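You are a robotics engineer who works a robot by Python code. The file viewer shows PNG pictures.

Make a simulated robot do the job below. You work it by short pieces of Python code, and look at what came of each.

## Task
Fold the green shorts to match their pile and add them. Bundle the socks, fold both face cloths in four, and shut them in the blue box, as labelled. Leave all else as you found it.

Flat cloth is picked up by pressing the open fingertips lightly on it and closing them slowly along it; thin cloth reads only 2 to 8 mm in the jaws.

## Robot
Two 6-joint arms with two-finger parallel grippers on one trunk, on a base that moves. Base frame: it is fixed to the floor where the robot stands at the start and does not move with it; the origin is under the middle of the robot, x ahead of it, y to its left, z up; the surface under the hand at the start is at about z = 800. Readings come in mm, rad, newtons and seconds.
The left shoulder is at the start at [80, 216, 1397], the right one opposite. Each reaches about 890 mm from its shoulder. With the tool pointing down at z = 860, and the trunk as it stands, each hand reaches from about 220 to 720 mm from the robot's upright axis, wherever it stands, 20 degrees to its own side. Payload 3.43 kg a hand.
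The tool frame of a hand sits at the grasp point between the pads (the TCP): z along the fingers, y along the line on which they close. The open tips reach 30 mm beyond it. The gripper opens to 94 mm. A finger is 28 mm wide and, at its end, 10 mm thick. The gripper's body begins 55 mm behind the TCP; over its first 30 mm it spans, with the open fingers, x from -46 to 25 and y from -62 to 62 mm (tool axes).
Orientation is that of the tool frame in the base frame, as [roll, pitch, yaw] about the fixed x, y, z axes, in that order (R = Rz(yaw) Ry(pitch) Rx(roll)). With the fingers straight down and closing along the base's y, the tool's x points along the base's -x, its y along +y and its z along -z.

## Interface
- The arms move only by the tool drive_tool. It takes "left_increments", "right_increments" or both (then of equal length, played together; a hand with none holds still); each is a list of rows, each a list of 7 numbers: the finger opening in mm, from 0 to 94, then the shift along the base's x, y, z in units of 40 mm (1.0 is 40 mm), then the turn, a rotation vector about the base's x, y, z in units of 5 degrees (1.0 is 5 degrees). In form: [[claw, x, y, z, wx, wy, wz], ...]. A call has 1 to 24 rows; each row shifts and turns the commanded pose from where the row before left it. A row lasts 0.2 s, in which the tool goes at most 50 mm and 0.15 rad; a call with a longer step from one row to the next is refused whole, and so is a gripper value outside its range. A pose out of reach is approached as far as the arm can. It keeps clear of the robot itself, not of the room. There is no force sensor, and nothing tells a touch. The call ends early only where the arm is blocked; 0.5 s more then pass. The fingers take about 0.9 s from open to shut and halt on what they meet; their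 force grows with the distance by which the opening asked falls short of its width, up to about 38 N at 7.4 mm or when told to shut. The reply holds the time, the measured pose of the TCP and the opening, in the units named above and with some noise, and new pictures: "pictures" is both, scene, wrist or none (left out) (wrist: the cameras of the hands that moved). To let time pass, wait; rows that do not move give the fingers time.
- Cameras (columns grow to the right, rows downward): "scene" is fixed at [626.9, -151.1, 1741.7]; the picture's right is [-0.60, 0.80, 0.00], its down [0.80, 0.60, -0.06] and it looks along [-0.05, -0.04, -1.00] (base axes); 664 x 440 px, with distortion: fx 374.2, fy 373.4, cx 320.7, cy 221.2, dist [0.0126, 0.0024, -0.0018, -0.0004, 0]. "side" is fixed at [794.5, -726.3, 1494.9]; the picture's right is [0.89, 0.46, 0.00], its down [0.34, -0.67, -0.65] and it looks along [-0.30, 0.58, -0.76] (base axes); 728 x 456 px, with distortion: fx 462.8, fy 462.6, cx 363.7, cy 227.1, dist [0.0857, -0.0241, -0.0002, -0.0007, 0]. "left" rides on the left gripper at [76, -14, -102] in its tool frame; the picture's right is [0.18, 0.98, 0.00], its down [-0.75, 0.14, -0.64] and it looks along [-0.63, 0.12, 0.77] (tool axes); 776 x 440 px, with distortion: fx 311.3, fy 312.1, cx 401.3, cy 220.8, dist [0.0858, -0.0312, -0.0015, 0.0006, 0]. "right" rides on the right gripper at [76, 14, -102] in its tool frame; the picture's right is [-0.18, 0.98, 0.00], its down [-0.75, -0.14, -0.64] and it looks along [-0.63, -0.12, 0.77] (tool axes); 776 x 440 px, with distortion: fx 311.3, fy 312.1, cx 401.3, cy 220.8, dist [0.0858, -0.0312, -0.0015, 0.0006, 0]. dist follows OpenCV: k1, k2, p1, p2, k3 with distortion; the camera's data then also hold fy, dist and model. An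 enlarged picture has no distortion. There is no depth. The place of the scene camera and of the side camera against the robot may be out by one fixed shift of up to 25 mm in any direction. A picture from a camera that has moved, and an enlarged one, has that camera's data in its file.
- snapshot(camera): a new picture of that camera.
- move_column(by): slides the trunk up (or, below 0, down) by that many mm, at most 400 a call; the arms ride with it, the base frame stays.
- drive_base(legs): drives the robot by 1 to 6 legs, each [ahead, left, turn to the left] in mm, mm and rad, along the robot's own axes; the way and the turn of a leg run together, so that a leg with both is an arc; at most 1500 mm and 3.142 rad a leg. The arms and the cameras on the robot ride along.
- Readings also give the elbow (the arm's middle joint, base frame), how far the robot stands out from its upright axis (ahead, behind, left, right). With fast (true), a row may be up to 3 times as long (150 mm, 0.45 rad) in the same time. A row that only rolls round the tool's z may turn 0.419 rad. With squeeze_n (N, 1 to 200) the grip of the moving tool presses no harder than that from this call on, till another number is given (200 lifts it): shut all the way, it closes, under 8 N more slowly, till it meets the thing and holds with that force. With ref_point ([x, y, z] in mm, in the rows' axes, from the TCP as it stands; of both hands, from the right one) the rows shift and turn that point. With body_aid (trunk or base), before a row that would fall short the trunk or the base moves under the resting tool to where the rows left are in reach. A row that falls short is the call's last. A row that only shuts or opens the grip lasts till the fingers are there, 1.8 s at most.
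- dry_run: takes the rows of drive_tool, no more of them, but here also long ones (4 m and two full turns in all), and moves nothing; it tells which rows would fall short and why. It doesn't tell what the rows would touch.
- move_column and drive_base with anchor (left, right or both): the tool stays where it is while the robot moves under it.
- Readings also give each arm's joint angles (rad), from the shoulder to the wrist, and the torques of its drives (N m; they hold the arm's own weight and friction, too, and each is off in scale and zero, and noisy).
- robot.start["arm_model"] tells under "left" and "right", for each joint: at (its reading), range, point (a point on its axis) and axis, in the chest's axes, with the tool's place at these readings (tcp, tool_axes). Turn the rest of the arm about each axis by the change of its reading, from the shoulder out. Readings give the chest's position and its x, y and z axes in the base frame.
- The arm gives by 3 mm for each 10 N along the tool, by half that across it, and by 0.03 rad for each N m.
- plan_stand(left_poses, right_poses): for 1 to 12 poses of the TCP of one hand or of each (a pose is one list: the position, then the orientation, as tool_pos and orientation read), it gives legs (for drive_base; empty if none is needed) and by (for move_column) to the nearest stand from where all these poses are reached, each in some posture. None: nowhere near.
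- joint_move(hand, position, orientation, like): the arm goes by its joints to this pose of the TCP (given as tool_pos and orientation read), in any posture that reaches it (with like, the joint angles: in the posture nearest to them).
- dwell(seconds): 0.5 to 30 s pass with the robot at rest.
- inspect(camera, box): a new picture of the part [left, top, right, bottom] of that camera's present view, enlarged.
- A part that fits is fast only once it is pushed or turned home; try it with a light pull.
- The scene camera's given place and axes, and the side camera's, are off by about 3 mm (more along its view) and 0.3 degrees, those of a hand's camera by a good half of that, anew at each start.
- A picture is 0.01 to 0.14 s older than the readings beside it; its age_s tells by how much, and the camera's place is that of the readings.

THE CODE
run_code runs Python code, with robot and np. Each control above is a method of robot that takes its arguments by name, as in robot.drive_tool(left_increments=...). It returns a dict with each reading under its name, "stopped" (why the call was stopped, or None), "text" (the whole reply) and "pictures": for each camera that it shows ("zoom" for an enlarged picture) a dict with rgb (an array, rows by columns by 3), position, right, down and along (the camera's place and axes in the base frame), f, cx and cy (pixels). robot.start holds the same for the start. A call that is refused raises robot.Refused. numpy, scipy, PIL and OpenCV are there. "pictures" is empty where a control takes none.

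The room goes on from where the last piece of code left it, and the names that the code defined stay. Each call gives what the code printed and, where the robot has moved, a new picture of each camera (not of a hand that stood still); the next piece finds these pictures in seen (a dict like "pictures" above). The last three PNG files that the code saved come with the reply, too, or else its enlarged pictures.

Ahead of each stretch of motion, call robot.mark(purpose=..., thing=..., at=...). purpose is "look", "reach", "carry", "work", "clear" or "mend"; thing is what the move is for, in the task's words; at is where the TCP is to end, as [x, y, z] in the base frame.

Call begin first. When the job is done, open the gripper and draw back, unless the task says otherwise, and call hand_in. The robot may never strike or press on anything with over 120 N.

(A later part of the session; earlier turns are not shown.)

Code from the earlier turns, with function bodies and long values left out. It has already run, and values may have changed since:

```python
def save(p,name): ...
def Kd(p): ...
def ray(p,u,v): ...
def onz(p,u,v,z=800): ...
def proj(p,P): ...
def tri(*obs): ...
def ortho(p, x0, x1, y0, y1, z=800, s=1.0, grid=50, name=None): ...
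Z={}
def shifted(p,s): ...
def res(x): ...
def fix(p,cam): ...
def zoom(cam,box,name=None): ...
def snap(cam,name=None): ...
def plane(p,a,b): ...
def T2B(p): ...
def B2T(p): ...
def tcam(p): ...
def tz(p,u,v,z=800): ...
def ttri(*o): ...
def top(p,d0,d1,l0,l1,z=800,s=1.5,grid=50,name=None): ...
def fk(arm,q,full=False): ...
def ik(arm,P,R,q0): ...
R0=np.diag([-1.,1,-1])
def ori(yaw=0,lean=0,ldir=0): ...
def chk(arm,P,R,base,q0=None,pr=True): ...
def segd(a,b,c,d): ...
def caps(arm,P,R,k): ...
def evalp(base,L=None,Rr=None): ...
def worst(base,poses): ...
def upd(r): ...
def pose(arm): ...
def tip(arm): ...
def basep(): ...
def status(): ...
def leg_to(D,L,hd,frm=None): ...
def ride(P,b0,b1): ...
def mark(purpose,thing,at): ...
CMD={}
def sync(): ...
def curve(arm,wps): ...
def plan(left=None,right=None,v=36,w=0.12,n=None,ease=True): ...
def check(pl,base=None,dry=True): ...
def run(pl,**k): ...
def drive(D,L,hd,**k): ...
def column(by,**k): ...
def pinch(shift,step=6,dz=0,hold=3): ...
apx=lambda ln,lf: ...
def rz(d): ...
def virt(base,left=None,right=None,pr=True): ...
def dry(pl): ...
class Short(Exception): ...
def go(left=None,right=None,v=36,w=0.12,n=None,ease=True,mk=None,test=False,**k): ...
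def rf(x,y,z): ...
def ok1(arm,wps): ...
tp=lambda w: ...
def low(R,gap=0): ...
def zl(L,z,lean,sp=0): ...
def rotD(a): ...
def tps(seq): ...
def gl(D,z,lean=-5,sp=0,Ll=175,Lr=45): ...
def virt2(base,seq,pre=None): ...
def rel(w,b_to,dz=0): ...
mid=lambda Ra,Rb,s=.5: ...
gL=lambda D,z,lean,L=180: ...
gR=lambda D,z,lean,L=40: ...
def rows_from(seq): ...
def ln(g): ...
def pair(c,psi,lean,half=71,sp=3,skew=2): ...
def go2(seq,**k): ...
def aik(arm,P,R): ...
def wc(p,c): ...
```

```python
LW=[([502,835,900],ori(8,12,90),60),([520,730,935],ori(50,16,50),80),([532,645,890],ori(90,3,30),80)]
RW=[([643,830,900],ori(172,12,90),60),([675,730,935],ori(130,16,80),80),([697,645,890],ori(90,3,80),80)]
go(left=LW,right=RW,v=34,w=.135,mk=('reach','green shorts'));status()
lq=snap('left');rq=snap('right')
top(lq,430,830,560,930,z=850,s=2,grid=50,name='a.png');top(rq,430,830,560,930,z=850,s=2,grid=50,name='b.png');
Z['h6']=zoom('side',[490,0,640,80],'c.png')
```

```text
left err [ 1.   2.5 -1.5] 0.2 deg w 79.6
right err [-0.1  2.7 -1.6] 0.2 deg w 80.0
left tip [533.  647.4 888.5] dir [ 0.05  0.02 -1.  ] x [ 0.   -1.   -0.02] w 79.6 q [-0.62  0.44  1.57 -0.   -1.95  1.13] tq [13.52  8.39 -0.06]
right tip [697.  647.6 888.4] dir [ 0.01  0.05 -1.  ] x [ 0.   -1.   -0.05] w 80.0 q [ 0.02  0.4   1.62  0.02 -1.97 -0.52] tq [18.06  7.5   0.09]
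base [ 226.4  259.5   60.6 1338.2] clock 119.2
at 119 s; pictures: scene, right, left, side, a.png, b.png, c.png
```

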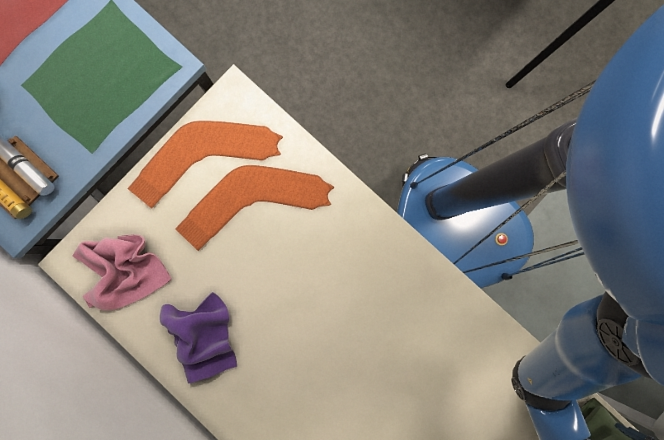

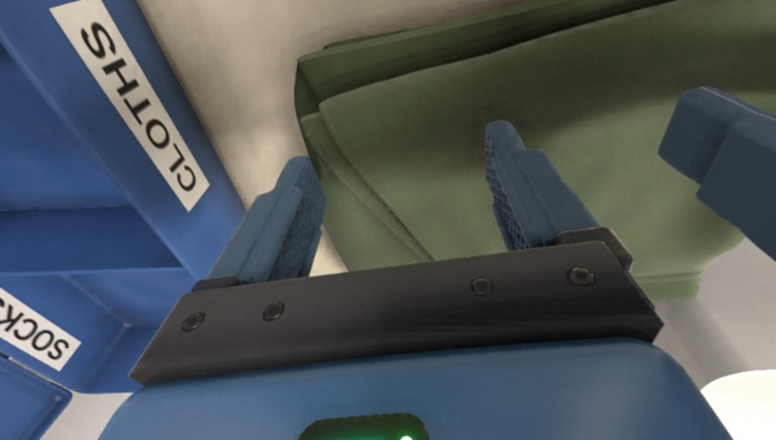

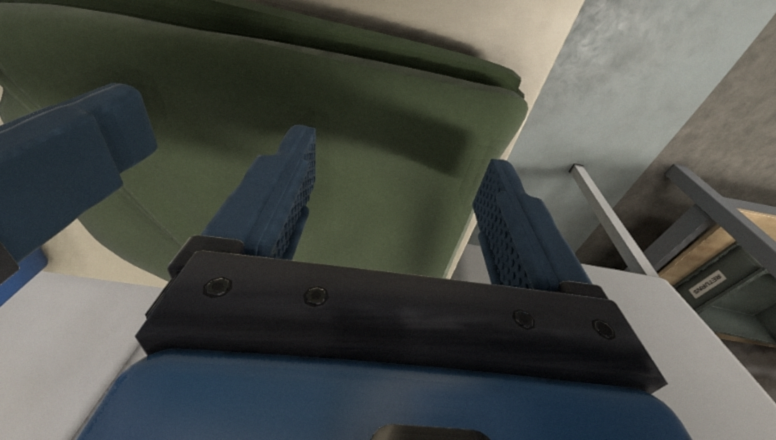

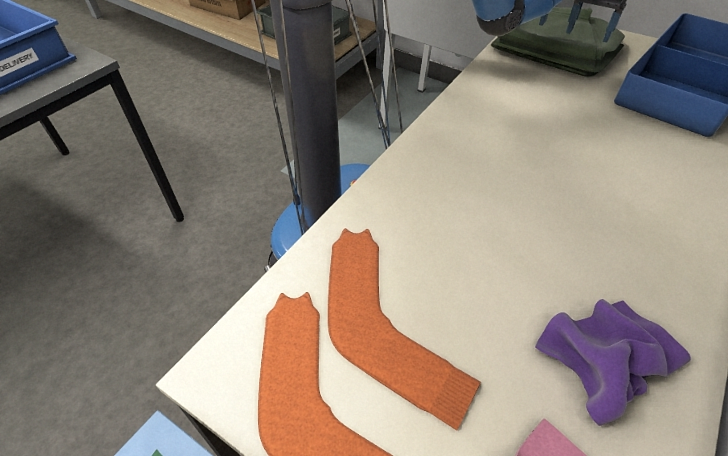

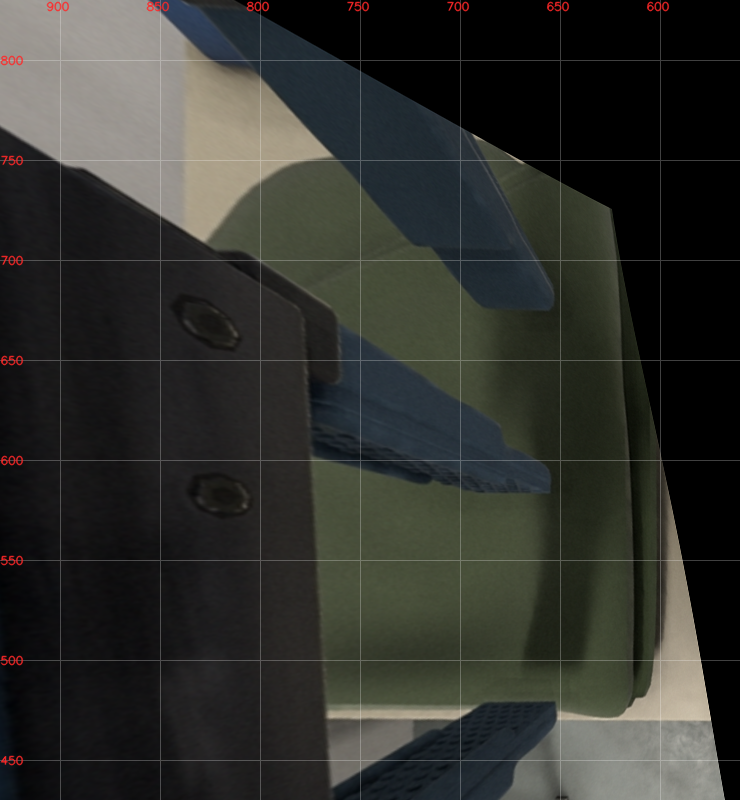

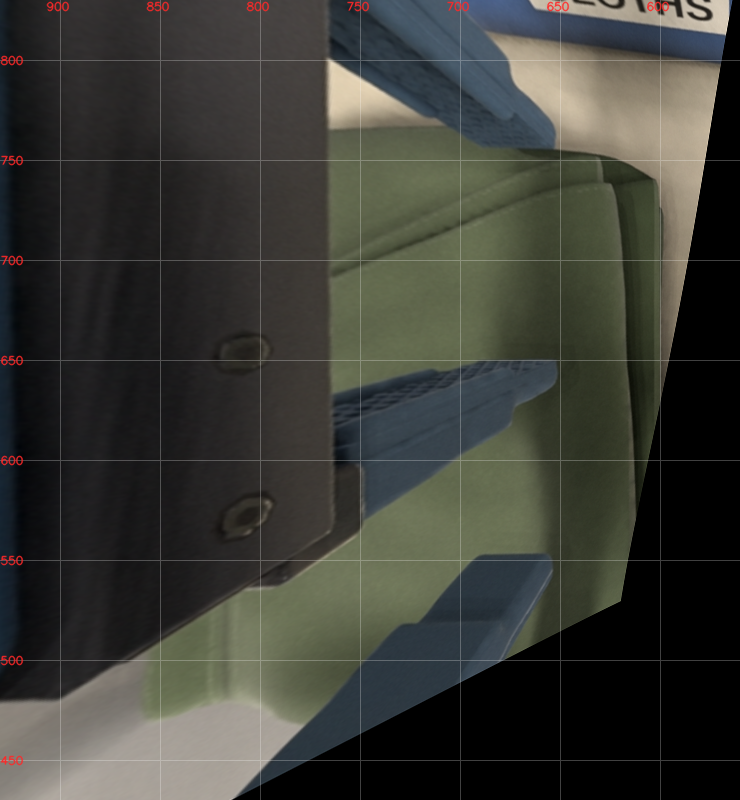

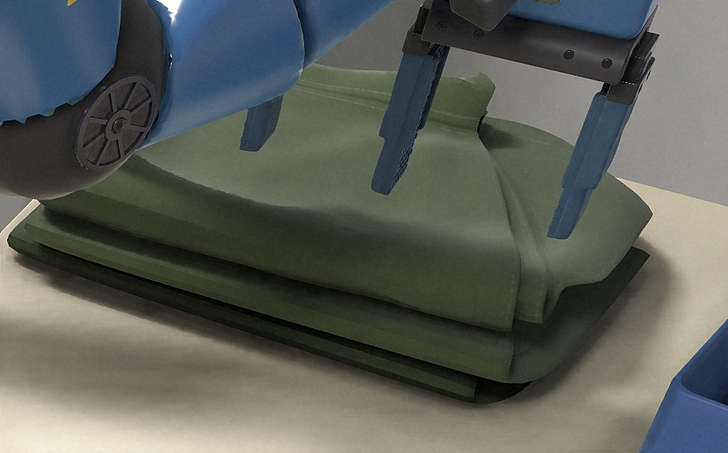

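```python
go(left=[([528,629,868],ori(90),74),([528,628,841],ori(90),74)],right=[([686,634,868],ori(90),70),([686,633,841],ori(90),70)],v=12,mk=('work','green shorts'));status()
Z['h6']=zoom('side',[490,0,640,80],'c.png')
```

```text
left err [1.  1.9 2.4] 0.4 deg w 73.6
right err [0.3 1.8 3.1] 0.4 deg w 70.0
left tip [529.2 629.8 843.4] dir [ 0.01 -0.   -1.  ] x [-0. -1.  0.] w 73.6 q [-0.65  0.4   1.46  0.   -1.86  1.16] tq [10.6   6.33 -0.16]
right tip [686.4 635.  844.1] dir [ 0.  0. -1.] x [-0. -1. -0.] w 70.0 q [ 0.    0.35  1.54  0.   -1.89 -0.51] tq [13.62  5.07 -0.11]
base [ 225.2  258.    60.6 1338.4] clock 121.1
at 121 s; pictures: scene, right, left, side, c.png
```

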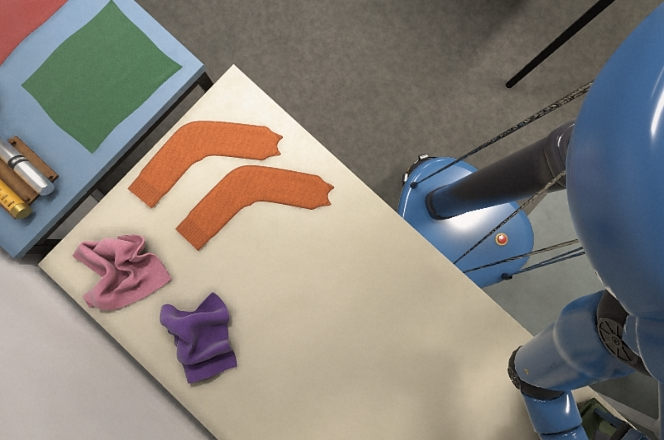

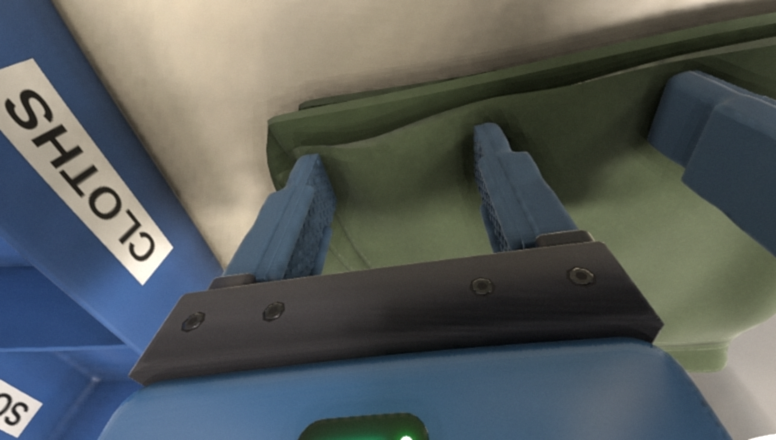

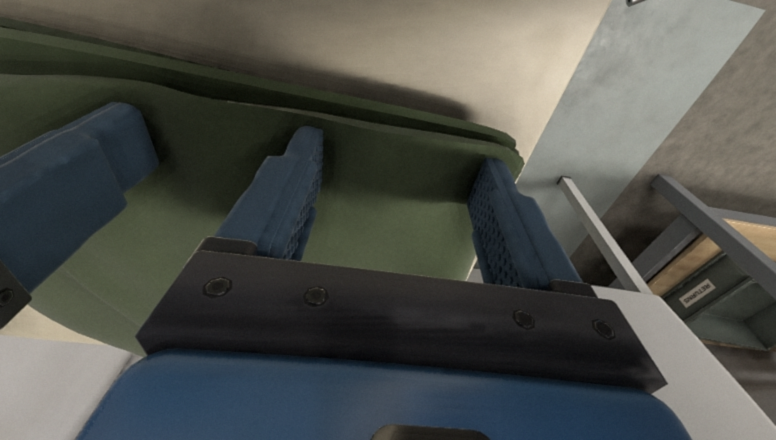

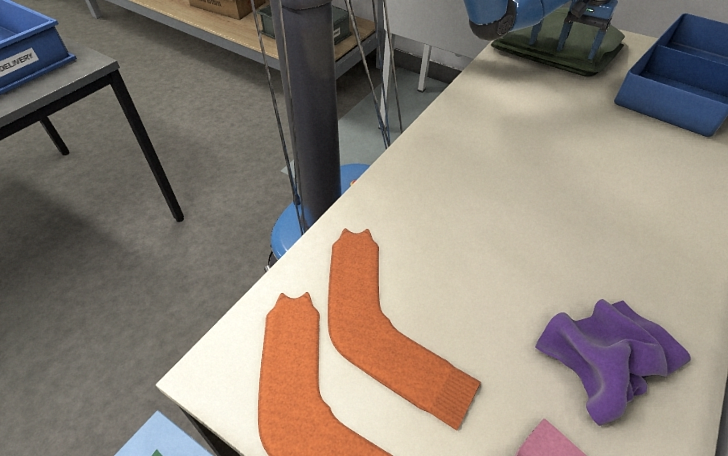

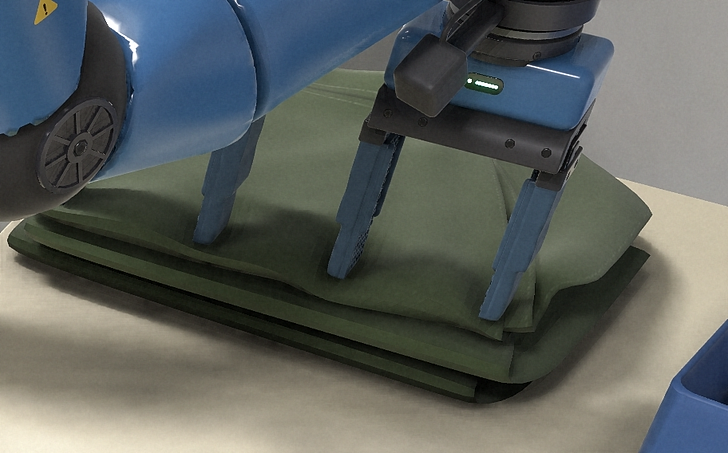

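```python
Z['s1']=zoom('scene',[110,100,350,265]);top(Z['s1'],470,900,-600,-110,z=803,s=2,name='a.png')
Z['s2']=zoom('side',[240,215,500,456],'c.png');top(Z['s2'],470,900,-600,-110,z=803,s=2,name='b.png');
```

```text
at 121 s; pictures: a.png, c.png, b.png
```

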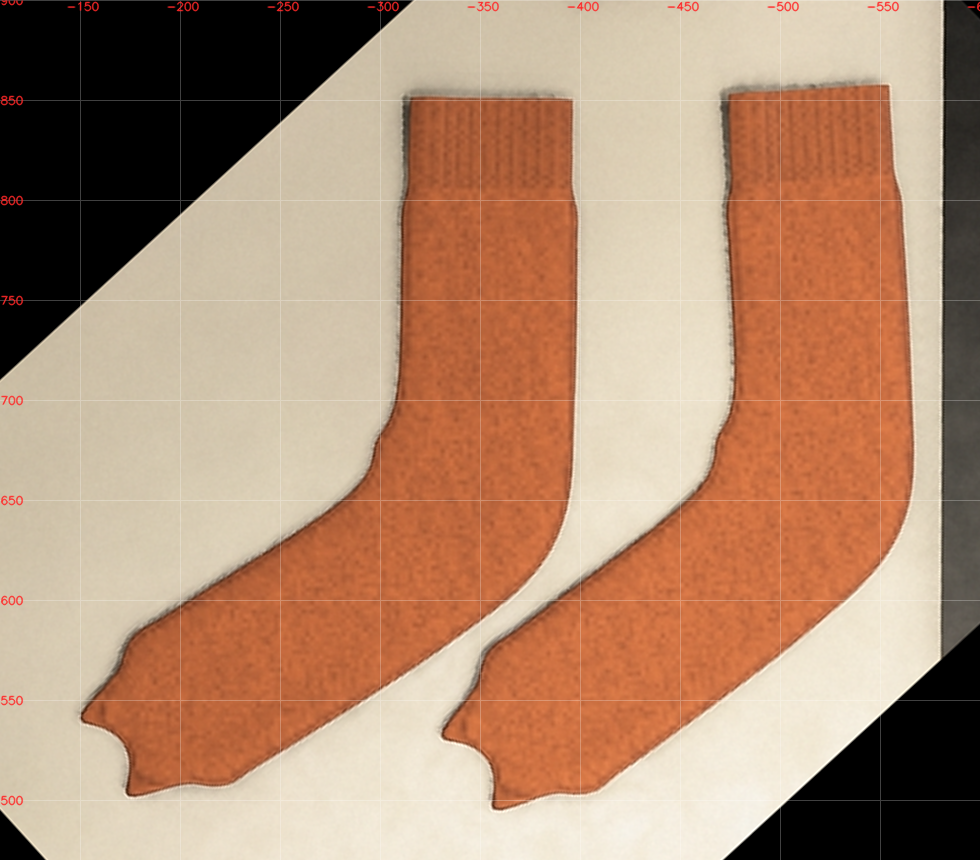

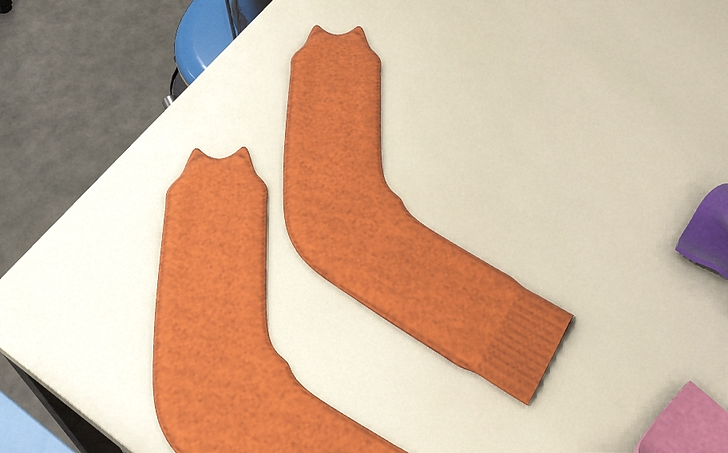

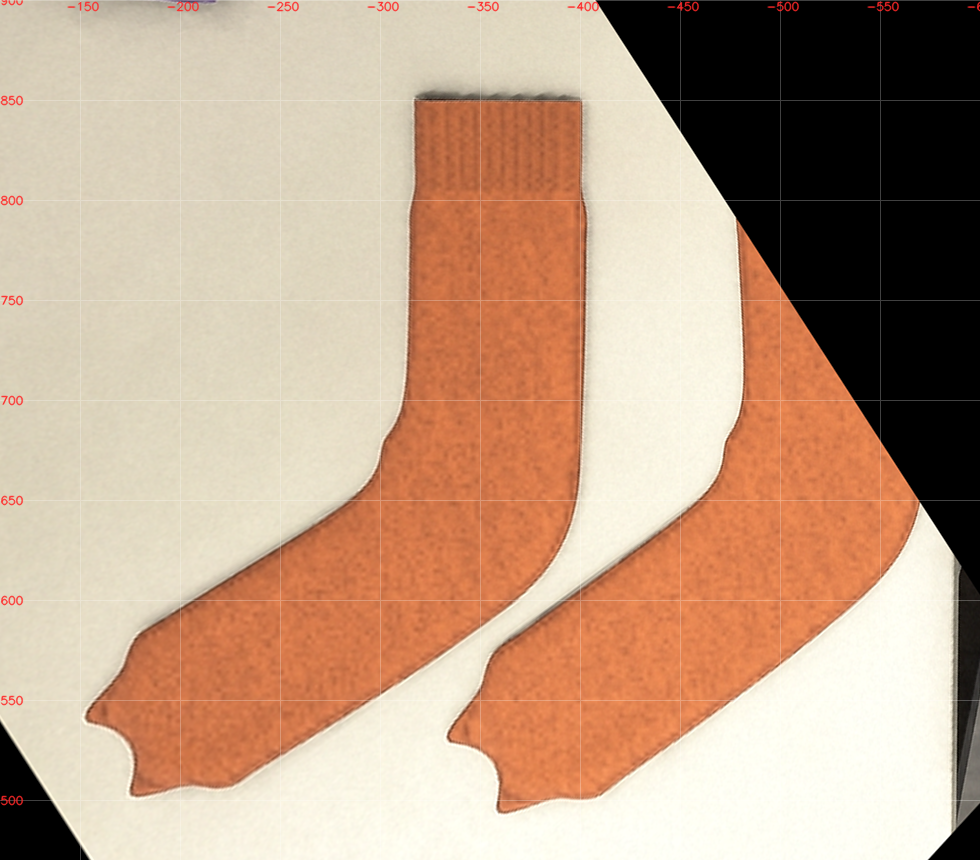

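```python
def u(a): return np.array([np.cos(np.radians(a)),np.sin(np.radians(a)),0.])
def edge(P,inw,lean,flip=False,side=0):
    """tool at tip P, closing along direction inw (deg, pointing into the cloth); lean>0: fingers point inward (outer finger lower)"""
    yaw=inw-90 if flip else inw+90
    R=ori(yaw,lean,inw)
    if side: R=ori(0,abs(side),inw+90*np.sign(side))@R0.T@R
    return (np.array(P,float),R)
cuffB=np.array([855,-516,0.]);toeB=np.array([521,-355,0.]);cuffA=np.array([851,-357,0.]);toeA=np.array([527,-173,0.])
Zv=lambda z:np.array([0,0,z*1.])
for base in[(224,-200,-15,1310),(224,-200,-15,1325),(224,-200,-12,1325),(210,-210,-12,1310)]:
    s=[(edge(toeB+22*u(-54.7)+Zv(802),-54.7,5),edge(cuffB+22*u(183.3)+Zv(802),183.3,4,True)),
       (edge(toeB+42*u(-54.7)+Zv(802),-54.7,10),edge(cuffB+42*u(183.3)+Zv(802),183.3,8,True)),
       (edge(toeA+42*u(-58)+Zv(880),-58,25),edge(cuffA+42*u(180)+Zv(880),180,0,True)),
       (edge(toeA+42*u(-58)+Zv(812),-58,10),edge(cuffA+42*u(180)+Zv(812),180,0,True))]
    for x in s:print(base,worst(base,tps([x]))[1])
print(s[0][0][1][:,0],s[0][1][1][:,0])
```

```text
(224, -200, -15, 1310) {'lreach': 211, 'lq6': 28, 'laz': 9, 'lelb': 73, 'rreach': 15, 'rq6': 89, 'raz': 157, 'relb': 218, 'clr': -3}
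(224, -200, -15, 1310) {'lreach': 213, 'lq6': 47, 'laz': 9, 'lelb': 72, 'rreach': 17, 'rq6': 73, 'raz': 158, 'relb': 212, 'clr': -5}
(224, -200, -15, 1310) {'lreach': 23, 'lq6': 64, 'laz': 98, 'lelb': 200, 'rreach': 83, 'rq6': 23, 'raz': 103, 'relb': 170, 'clr': 85}
(224, -200, -15, 1310) {'lreach': 97, 'lq6': 40, 'laz': 82, 'lelb': 200, 'rreach': 57, 'rq6': 61, 'raz': 103, 'relb': 163, 'clr': 77}
(224, -200, -15, 1325) {'lreach': 205, 'lq6': 37, 'laz': 9, 'lelb': 87, 'rreach': 8, 'rq6': 104, 'raz': 157, 'relb': 241, 'clr': 9}
(224, -200, -15, 1325) {'lreach': 204, 'lq6': 56, 'laz': 9, 'lelb': 87, 'rreach': 11, 'rq6': 86, 'raz': 158, 'relb': 234, 'clr': 6}
(224, -200, -15, 1325) {'lreach': 35, 'lq6': 75, 'laz': 98, 'lelb': 200, 'rreach': 78, 'rq6': 31, 'raz': 103, 'relb': 182, 'clr': 88}
(224, -200, -15, 1325) {'lreach': 109, 'lq6': 50, 'laz': 82, 'lelb': 200, 'rreach': 51, 'rq6': 71, 'raz': 103, 'relb': 179, 'clr': 86}
(224, -200, -12, 1325) {'lreach': 197, 'lq6': 39, 'laz': 1, 'lelb': 89, 'rreach': 19, 'rq6': 89, 'raz': 169, 'relb': 218, 'clr': -5}
(224, -200, -12, 1325) {'lreach': 195, 'lq6': 58, 'laz': 1, 'lelb': 89, 'rreach': 21, 'rq6': 73, 'raz': 169, 'relb': 213, 'clr': -7}
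(224, -200, -12, 1325) {'lreach': 42, 'lq6': 72, 'laz': 89, 'lelb': 200, 'rreach': 89, 'rq6': 25, 'raz': 114, 'relb': 173, 'clr': 85}
(224, -200, -12, 1325) {'lreach': 116, 'lq6': 49, 'laz': 73, 'lelb': 200, 'rreach': 62, 'rq6': 64, 'raz': 114, 'relb': 168, 'clr': 79}
(210, -210, -12, 1310) {'lreach': 207, 'lq6': 29, 'laz': 10, 'lelb': 200, 'rreach': 14, 'rq6': 90, 'raz': 165, 'relb': 220, 'clr': 0}
(210, -210, -12, 1310) {'lreach': 206, 'lq6': 48, 'laz': 10, 'lelb': 200, 'rreach': 16, 'rq6': 73, 'raz': 165, 'relb': 214, 'clr': -1}
(210, -210, -12, 1310) {'lreach': 34, 'lq6': 57, 'laz': 106, 'lelb': 200, 'rreach': 80, 'rq6': 24, 'raz': 111, 'relb': 172, 'clr': 90}
(210, -210, -12, 1310) {'lreach': 108, 'lq6': 37, 'laz': 86, 'lelb': 200, 'rreach': 54, 'rq6': 63, 'raz': 111, 'relb': 166, 'clr': 83}
[-0.81613759 -0.57785762  0.        ] [ 0.05756403 -0.99834182  0.        ]
at 121 s; pictures: none, as the robot has not moved
```

```python
B5=(224,-200,-14)
hl=edge(toeB+22*u(-54.7)+Zv(915),-54.7,24)+(50,);hr=edge(cuffB+22*u(183.3)+Zv(915),183.3,-6,True)+(50,)
tl=rel(hl,B5);tr=rel(hr,B5);print(tl[0],tr[0],worst(basep(),tps([(tl,tr)]))[1])
go(left=[([528,626,885],ori(90,4,25),74),([505,575,925],mid(CMD['left'][1],tl[1],.6),60),tl],right=[([686,633,885],ori(90,4,60),70),([688,700,925],mid(ori(90,16,60),tr[1],.5),60),tr],v=36,w=.135,mk=('clear','green shorts'))
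Z['h6']=zoom('side',[490,0,640,80],'a.png');lq=snap('left','b.png');rq=snap('right','c.png')
```

```text
[474.38869795 510.53167243 915.        ] [693.16375258 760.64739607 915.        ] {'lreach': 116, 'lq6': 45, 'laz': -1, 'lelb': 200, 'rreach': 86, 'rq6': 39, 'raz': 164, 'relb': 198, 'clr': -1}
left err [ 1.1  2.5 -1.3] 0.5 deg w 49.6
right err [ 0.2  2.6 -0.6] 0.3 deg w 50.0
at 125 s; pictures: scene, right, left, side, a.png, b.png, c.png
```

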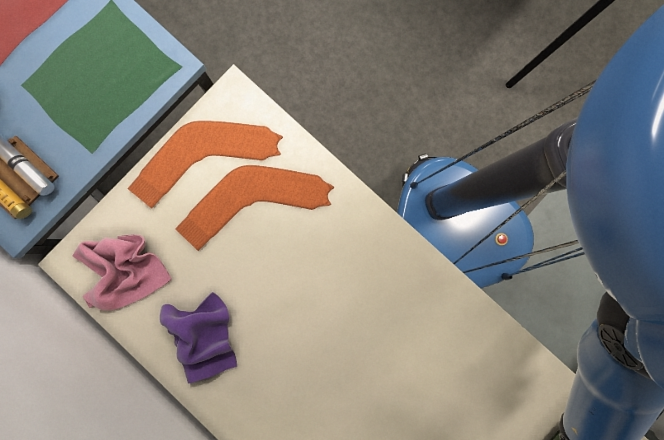

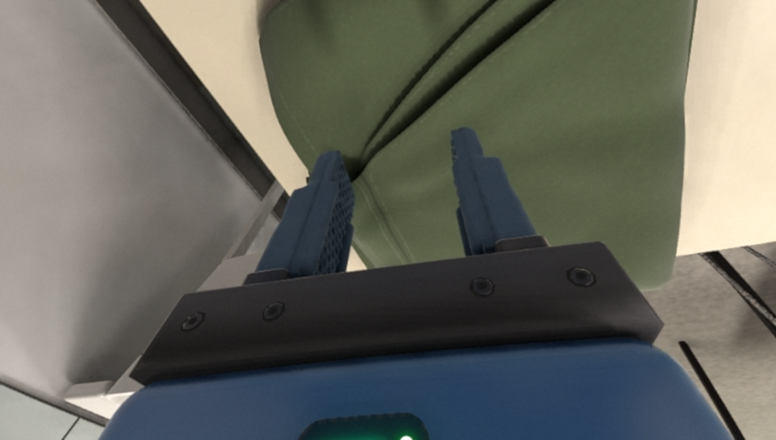

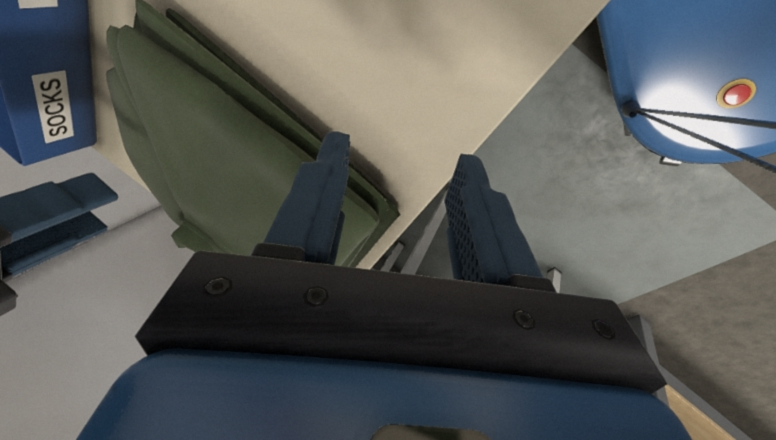

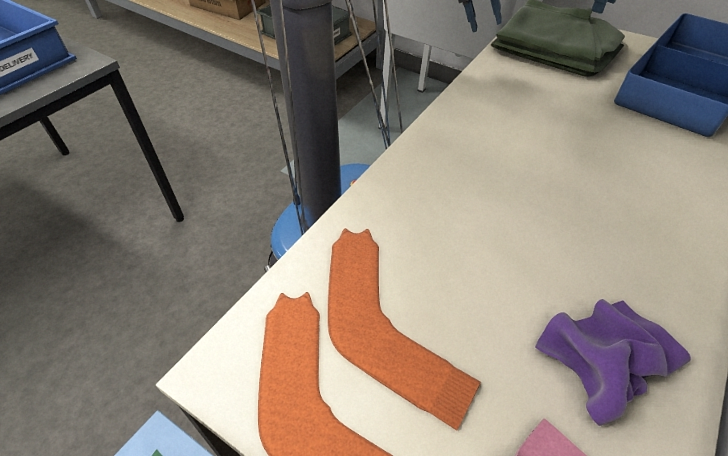

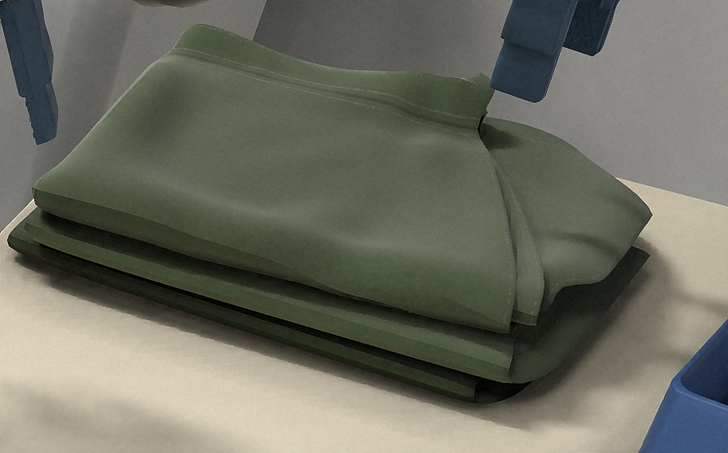

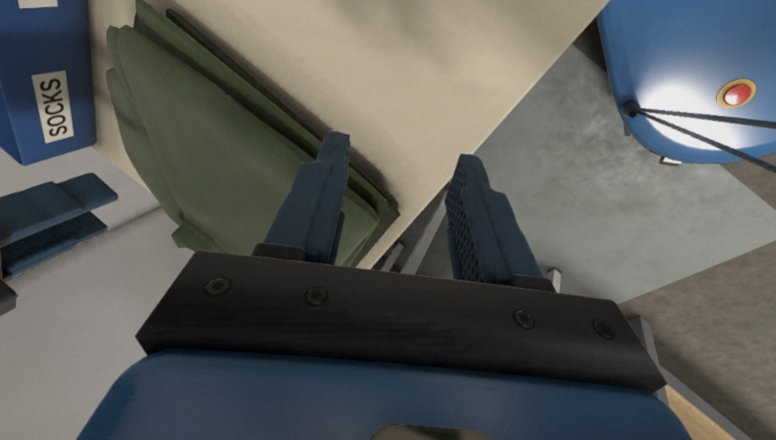

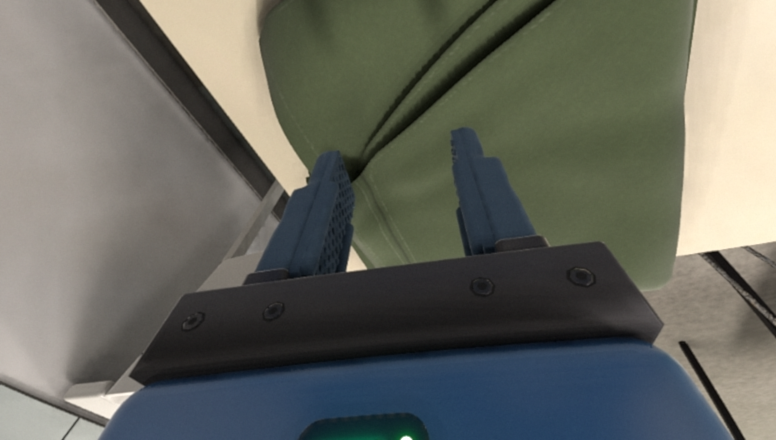

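```python
def arcpts(b0,leg,n=10):
    out=[]
    for s in np.linspace(0,1,n+1):
        a,l,th=[x*s for x in leg]
        d=np.array([a,l]) if abs(th)<1e-6 else np.array([[np.sin(th),-(1-np.cos(th))],[1-np.cos(th),np.sin(th)]])/th@np.array([a,l])
        d=rz(b0[2])[:2,:2]@d;out.append((b0[0]+d[0],b0[1]+d[1],b0[2]+np.degrees(th)))
    return np.array(out)
def drive_via(pts,dmax=236,**k):
    b=basep()[:3];legs=[];path=[]
    for p in pts:
        legs.append(leg_to(*p,frm=b));path+=list(arcpts(b,legs[-1]));b=p
    path=np.array(path);print('max D',path[:,0].max().round(),'min D',path[:,0].min().round())
    assert path[:,0].max()<dmax
    r=upd(robot.drive_base(legs=legs,**k));sync();return r
mark('reach','socks',hl[0]+Zv(30))
drive_via([(185,30,23),B5]);status()
```

```text
max D 230.0 min D 185.0
left tip [ 539.8 -379.8  914. ] dir [ 0.24 -0.34 -0.91] x [-0.81 -0.59  0.  ] w 49.6 q [-0.91 -0.02  2.21 -0.08 -1.77  1.74] tq [6.13 8.59 0.54]
right tip [ 840.  -520.1  914.6] dir [ 0.1   0.01 -0.99] x [ 0.07 -1.    0.  ] w 50.0 q [-0.09  0.67  1.23  0.02 -1.81 -1.78] tq [22.48  6.86  0.13]
base [ 227.4 -209.   -13.5 1338.1] clock 128.7
at 129 s; pictures: scene, right, left, side
```

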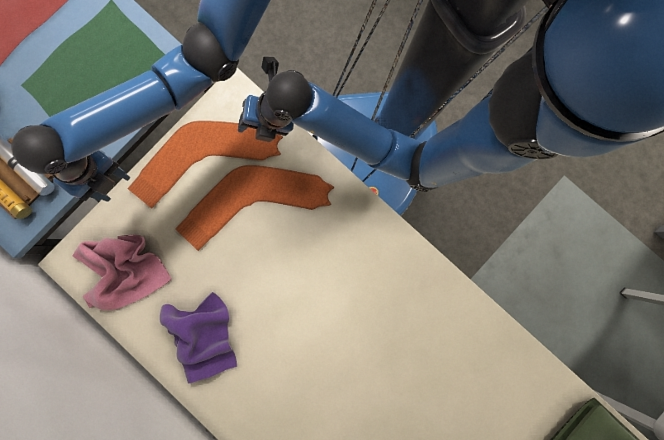

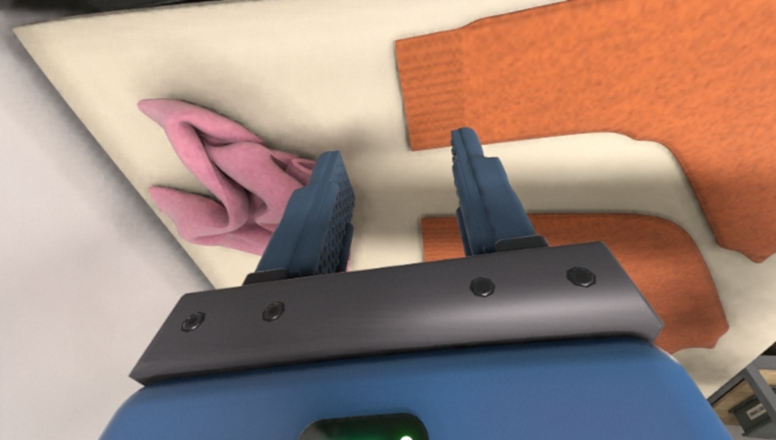

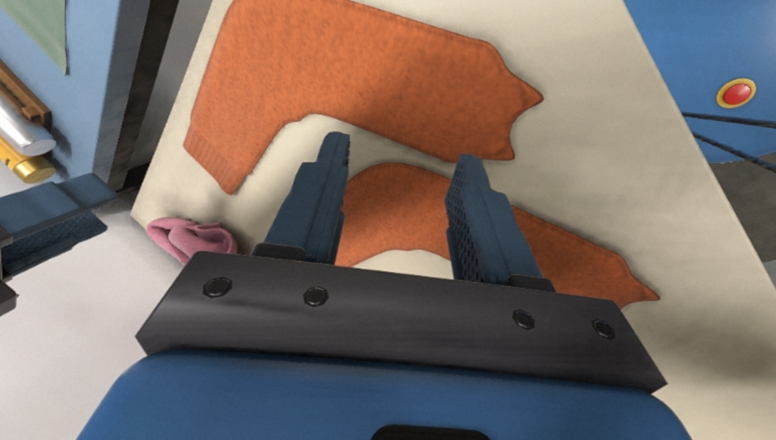

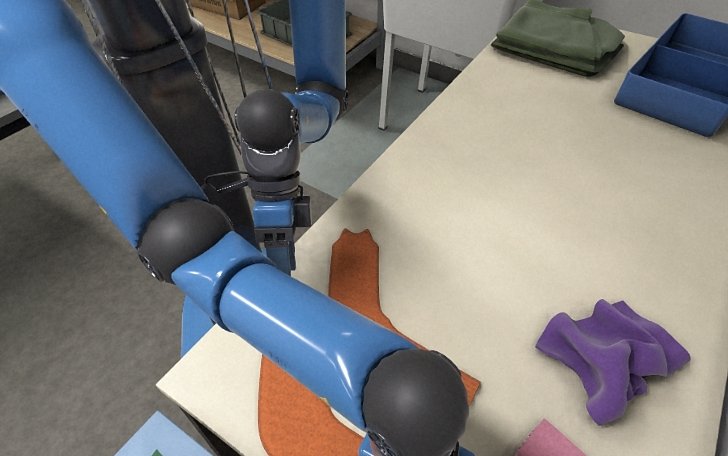

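```python
lq=snap('left');rq=snap('right')
print('cuffB',tz(rq,395,41,804),tz(rq,410,149,804),'cuffA',tz(rq,421,217,804))
print('toeB spikes',tz(lq,543,98,803),tz(lq,514,158,803),'notch',tz(lq,511,128,803),'toeA',tz(lq,660,298,803))
print(ttri((lq,233,195),(rq,410,149)),ttri((lq,183,146),(rq,395,41)))
```

```text
cuffB [ 851.8 -552.3  804. ] [ 849.2 -472.7  804. ] cuffA [ 845.3 -397.   804. ]
toeB spikes [ 492.7 -353.   803. ] [ 528.2 -327.2  803. ] notch [ 518.6 -347.6  803. ] toeA [ 499.3 -173.2  803. ]
(array([ 850.4, -469.1,  799.7]), [1.3, 1.3]) (array([ 853.4, -549.6,  800.6]), [2.3, 2.3])
at 129 s; pictures: none, as the robot has not moved
```

```python
def gpose(E,inw,g0,g,t,flip,out=3,press=1.5,maxl=10,side=0,z0=800):
    """E: point on the edge; g0 start gap; g present gap; t stack thickness"""
    lean=min(maxl,np.degrees(np.arcsin(min(.9,t/(g+10)))))
    inner=np.array([E[0],E[1],0.])+(g0-out)*u(inw)
    c=inner-g/2*u(inw)
    return edge(c+Zv(z0+t/2-press+14*abs(np.sin(np.radians(side)))),inw,lean,flip,side)
def gather(spec,mk=None,step=6,test=False):
    """spec: arm -> dict(E,inw,g0,t,flip,gend,...)"""
    n=max(int(np.ceil((s['g0']-4)/step)) for s in spec.values());seq={}
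    for a,s in spec.items():
        s=dict(s);ge=s.pop('gend',2*s['t']);ws=[]
        for i in range(n+3):
            g=s['g0']-(s['g0']-4)*(i+1)/n if i<n-1 else 0
            ws.append(gpose(g=max(g,ge),**s)+(g,))
        seq[a]=ws
    pl=rows_from(seq);ok,t=dry(pl)
    if not ok or test:
        print(t[:500])
        if not test: raise Short()
        return
    if mk: mark(mk[0],mk[1],pl[next(iter(pl))]['P'][-1])
    if not run(pl): raise Short()
def gstart(s,dz=0):
    s=dict(s);s.pop('gend',None);P,R=gpose(g=s['g0'],**s);return (P+Zv(dz),R,s['g0'])
sL=dict(E=(519,-348),inw=-54.7,g0=52,t=4.5,flip=False,out=8)
sR=dict(E=(850.5,-512.5),inw=183.3,g0=48,t=4,flip=True,out=3,maxl=8)
go(left=[gstart(sL,22),gstart(sL)],right=[gstart(sR,22),gstart(sR)],v=24,mk=('reach','socks'));status()
```

```text
left err [-1.1 -0.9  1.6] 0.5 deg w 52.0
right err [-1.7 -1.9  2.6] 0.1 deg w 61.6
left tip [ 528.2 -363.4  802.4] dir [ 0.04 -0.05 -1.  ] x [-0.82 -0.58 -0.  ] w 52.0 q [-0.87  0.05  1.82 -0.01 -1.81  1.72] tq [7.03 7.15 0.64]
right tip [ 827.9 -515.7  803.1] dir [-0.07 -0.   -1.  ] x [ 0.06 -1.    0.  ] w 61.6 q [-0.11  0.8   0.66 -0.01 -1.52 -1.76] tq [20.37  6.33  0.49]
base [ 224.9 -211.   -13.5 1338.3] clock 131.1
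at 131 s; pictures: scene, right, left, side
```

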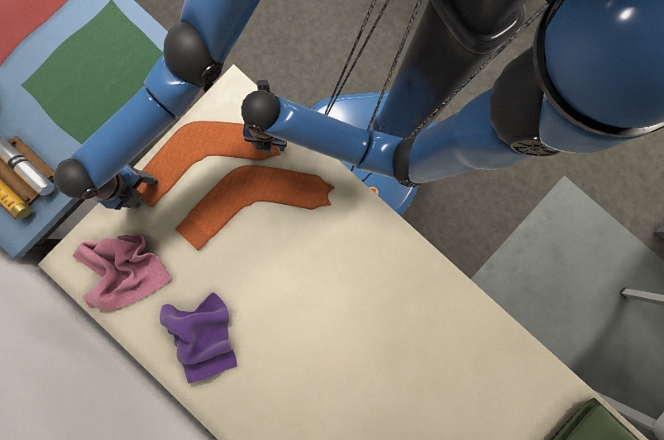

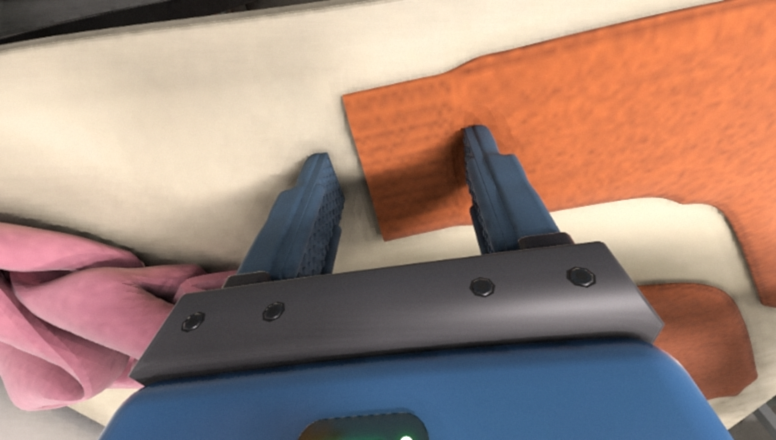

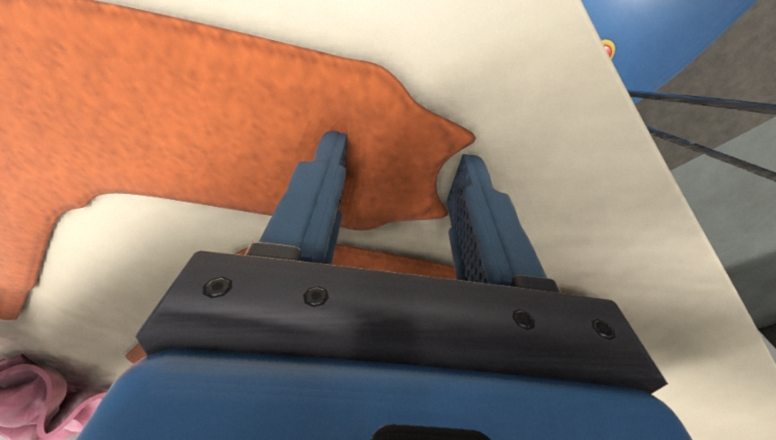

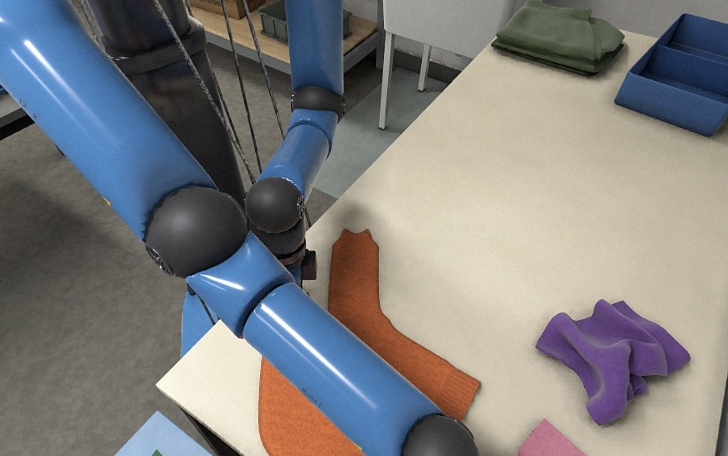

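```python
_curve=curve
def curve(arm,wps):
    T,Rs,C=_curve(arm,wps)
    for i in range(1,len(C)):
        if abs(C[i]-C[i-1])<3.5: C[i]=C[i-1]
    return T,Rs,C
r=upd(robot.snapshot(camera='right')) if False else None
sR2=dict(sR);sR2.update(g0=56,out=7,press=1.0)
gather({'left':sL,'right':sR2},mk=('work','socks'));status()
```

```text
left err [-0.7 -1.7  1.3] 0.3 deg w 4.0
right err [-1.  -1.4  1.5] 0.1 deg w 3.6
left tip [ 541.1 -381.8  802. ] dir [ 0.1  -0.14 -0.99] x [-0.82 -0.58 -0.  ] w 4.0 q [-0.87  0.04  1.82 -0.03 -1.7   1.72] tq [7.46 7.5  0.56]
right tip [ 804.5 -516.5  802.5] dir [-0.14 -0.01 -0.99] x [ 0.06 -1.    0.  ] w 3.6 q [-0.11  0.75  0.73 -0.03 -1.62 -1.76] tq [20.76  5.97 -0.18]
base [ 225.9 -211.2  -13.5 1338.2] clock 135.1
at 135 s; pictures: scene, right, left, side
```

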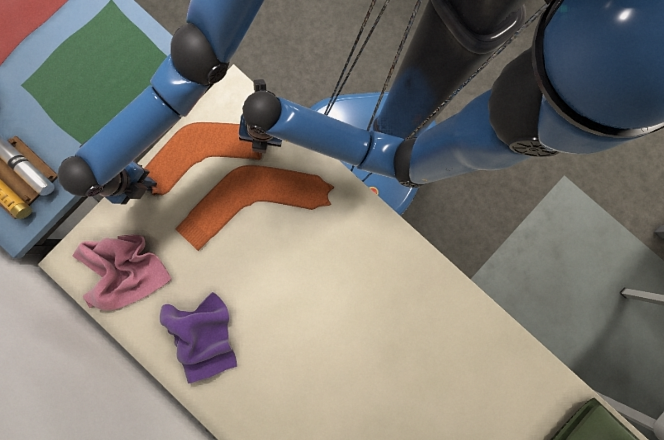

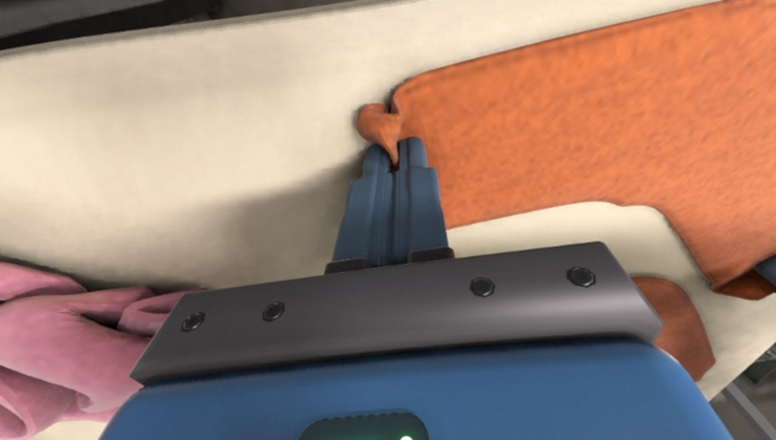

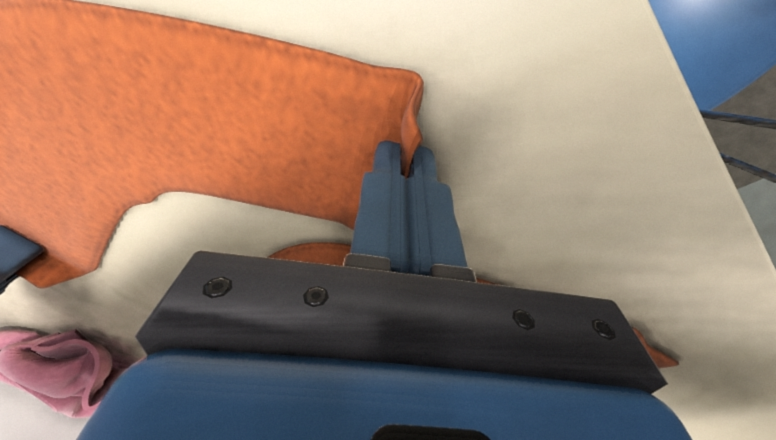

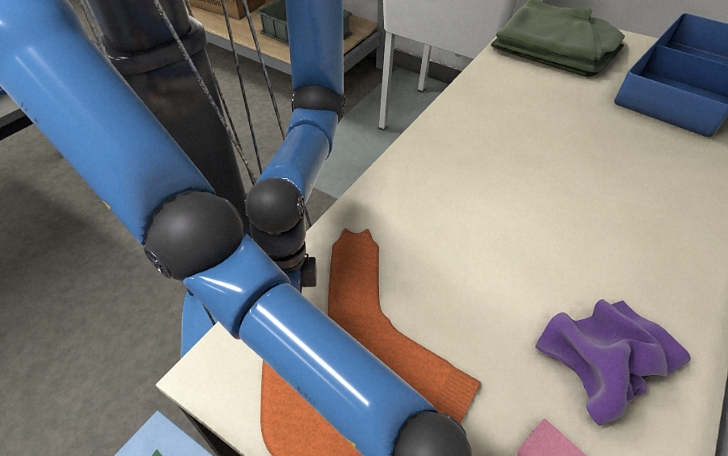

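```python
nn=np.array([.514,.858,0]);fL=np.array([544,-201.5,0]);fR=np.array([800,-355,0.])
def sk(off,z,ll,lr,d=(0,0)): return (edge(fL+off*nn+Zv(z)+[*d,0],-58.5,ll),edge(fR+off*nn+Zv(z)+[*d,0],179.5,lr,True))
go2([sk(-140,862,16,3,(60,-38)),sk(-80,918,26,-8,(25,-15))],v=22,mk=('carry','socks'));status()
```

```text
left err [-0.4 -1.1  0.3] 0.2 deg w 4.0
right err [-0.3 -1.6 -0.3] 0.4 deg w 3.6
left tip [ 527.5 -286.1  918.3] dir [ 0.23 -0.37 -0.9 ] x [-0.85 -0.52 -0.  ] w 4.0 q [-0.75 -0.29  2.46  0.01 -1.72  1.54] tq [2.34 8.4  0.54]
right tip [ 783.4 -440.1  917.7] dir [ 0.13  0.   -0.99] x [-0.01 -1.   -0.  ] w 3.6 q [-0.23  0.48  1.58  0.   -1.93 -1.56] tq [19.37  7.96  0.31]
base [ 226.8 -211.6  -13.5 1338.2] clock 137.5
at 138 s; pictures: scene, right, left, side
```

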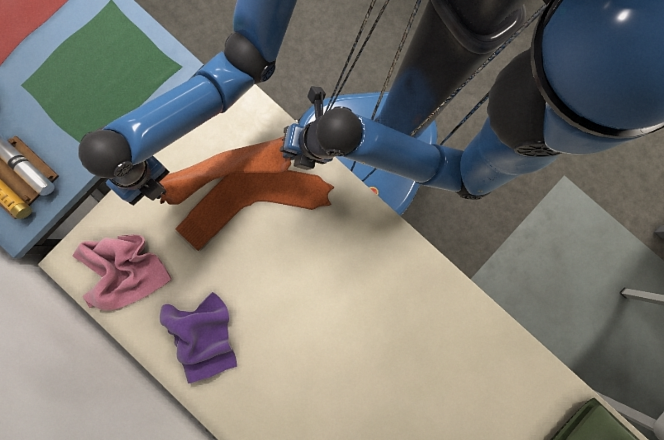

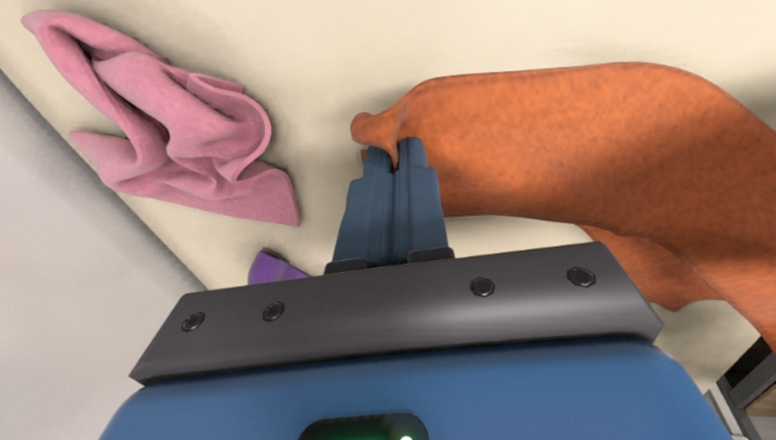

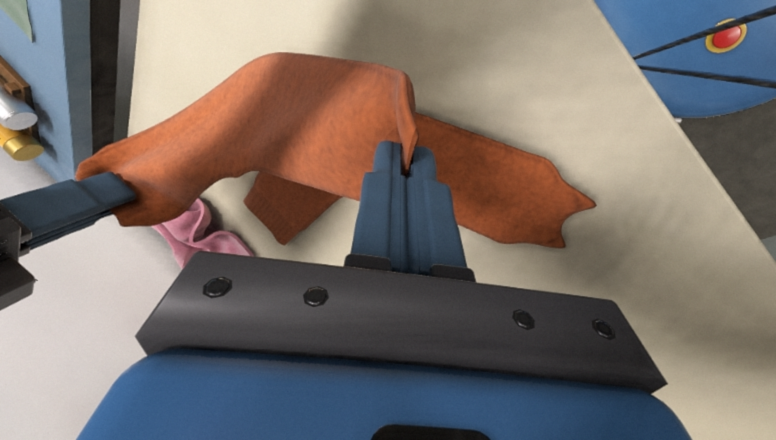

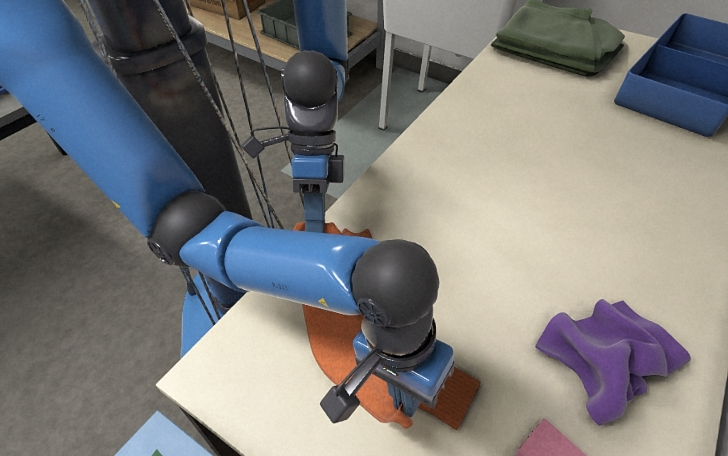

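```python
go2([sk(-45,882,17,-3,(10,-6)),sk(-15,842,9,0),sk(0,808,4,2)],v=14,mk=('carry','socks'));status()
sc=zoom('scene',[110,100,350,265]);top(sc,470,900,-500,-110,z=803,s=1.6,name='a.png');
```

```text
left err [-0.6 -1.2 -0.4] 0.2 deg w 3.6
right err [-1.5 -2.1 -0.5] 0.6 deg w 3.6
left tip [ 543.5 -202.8  807.6] dir [ 0.04 -0.06 -1.  ] x [-0.85 -0.52  0.  ] w 3.6 q [-0.52 -0.29  2.17  0.02 -1.81  1.31] tq [1.67 8.9  0.02]
right tip [ 798.5 -356.8  807.5] dir [-0.03  0.01 -1.  ] x [-0.   -1.   -0.01] w 3.6 q [-0.38  0.61  1.01  0.01 -1.65 -1.42] tq [20.51  7.81 -0.12]
base [ 226.7 -211.7  -13.5 1338.2] clock 140.8
at 141 s; pictures: scene, right, left, side, a.png
```

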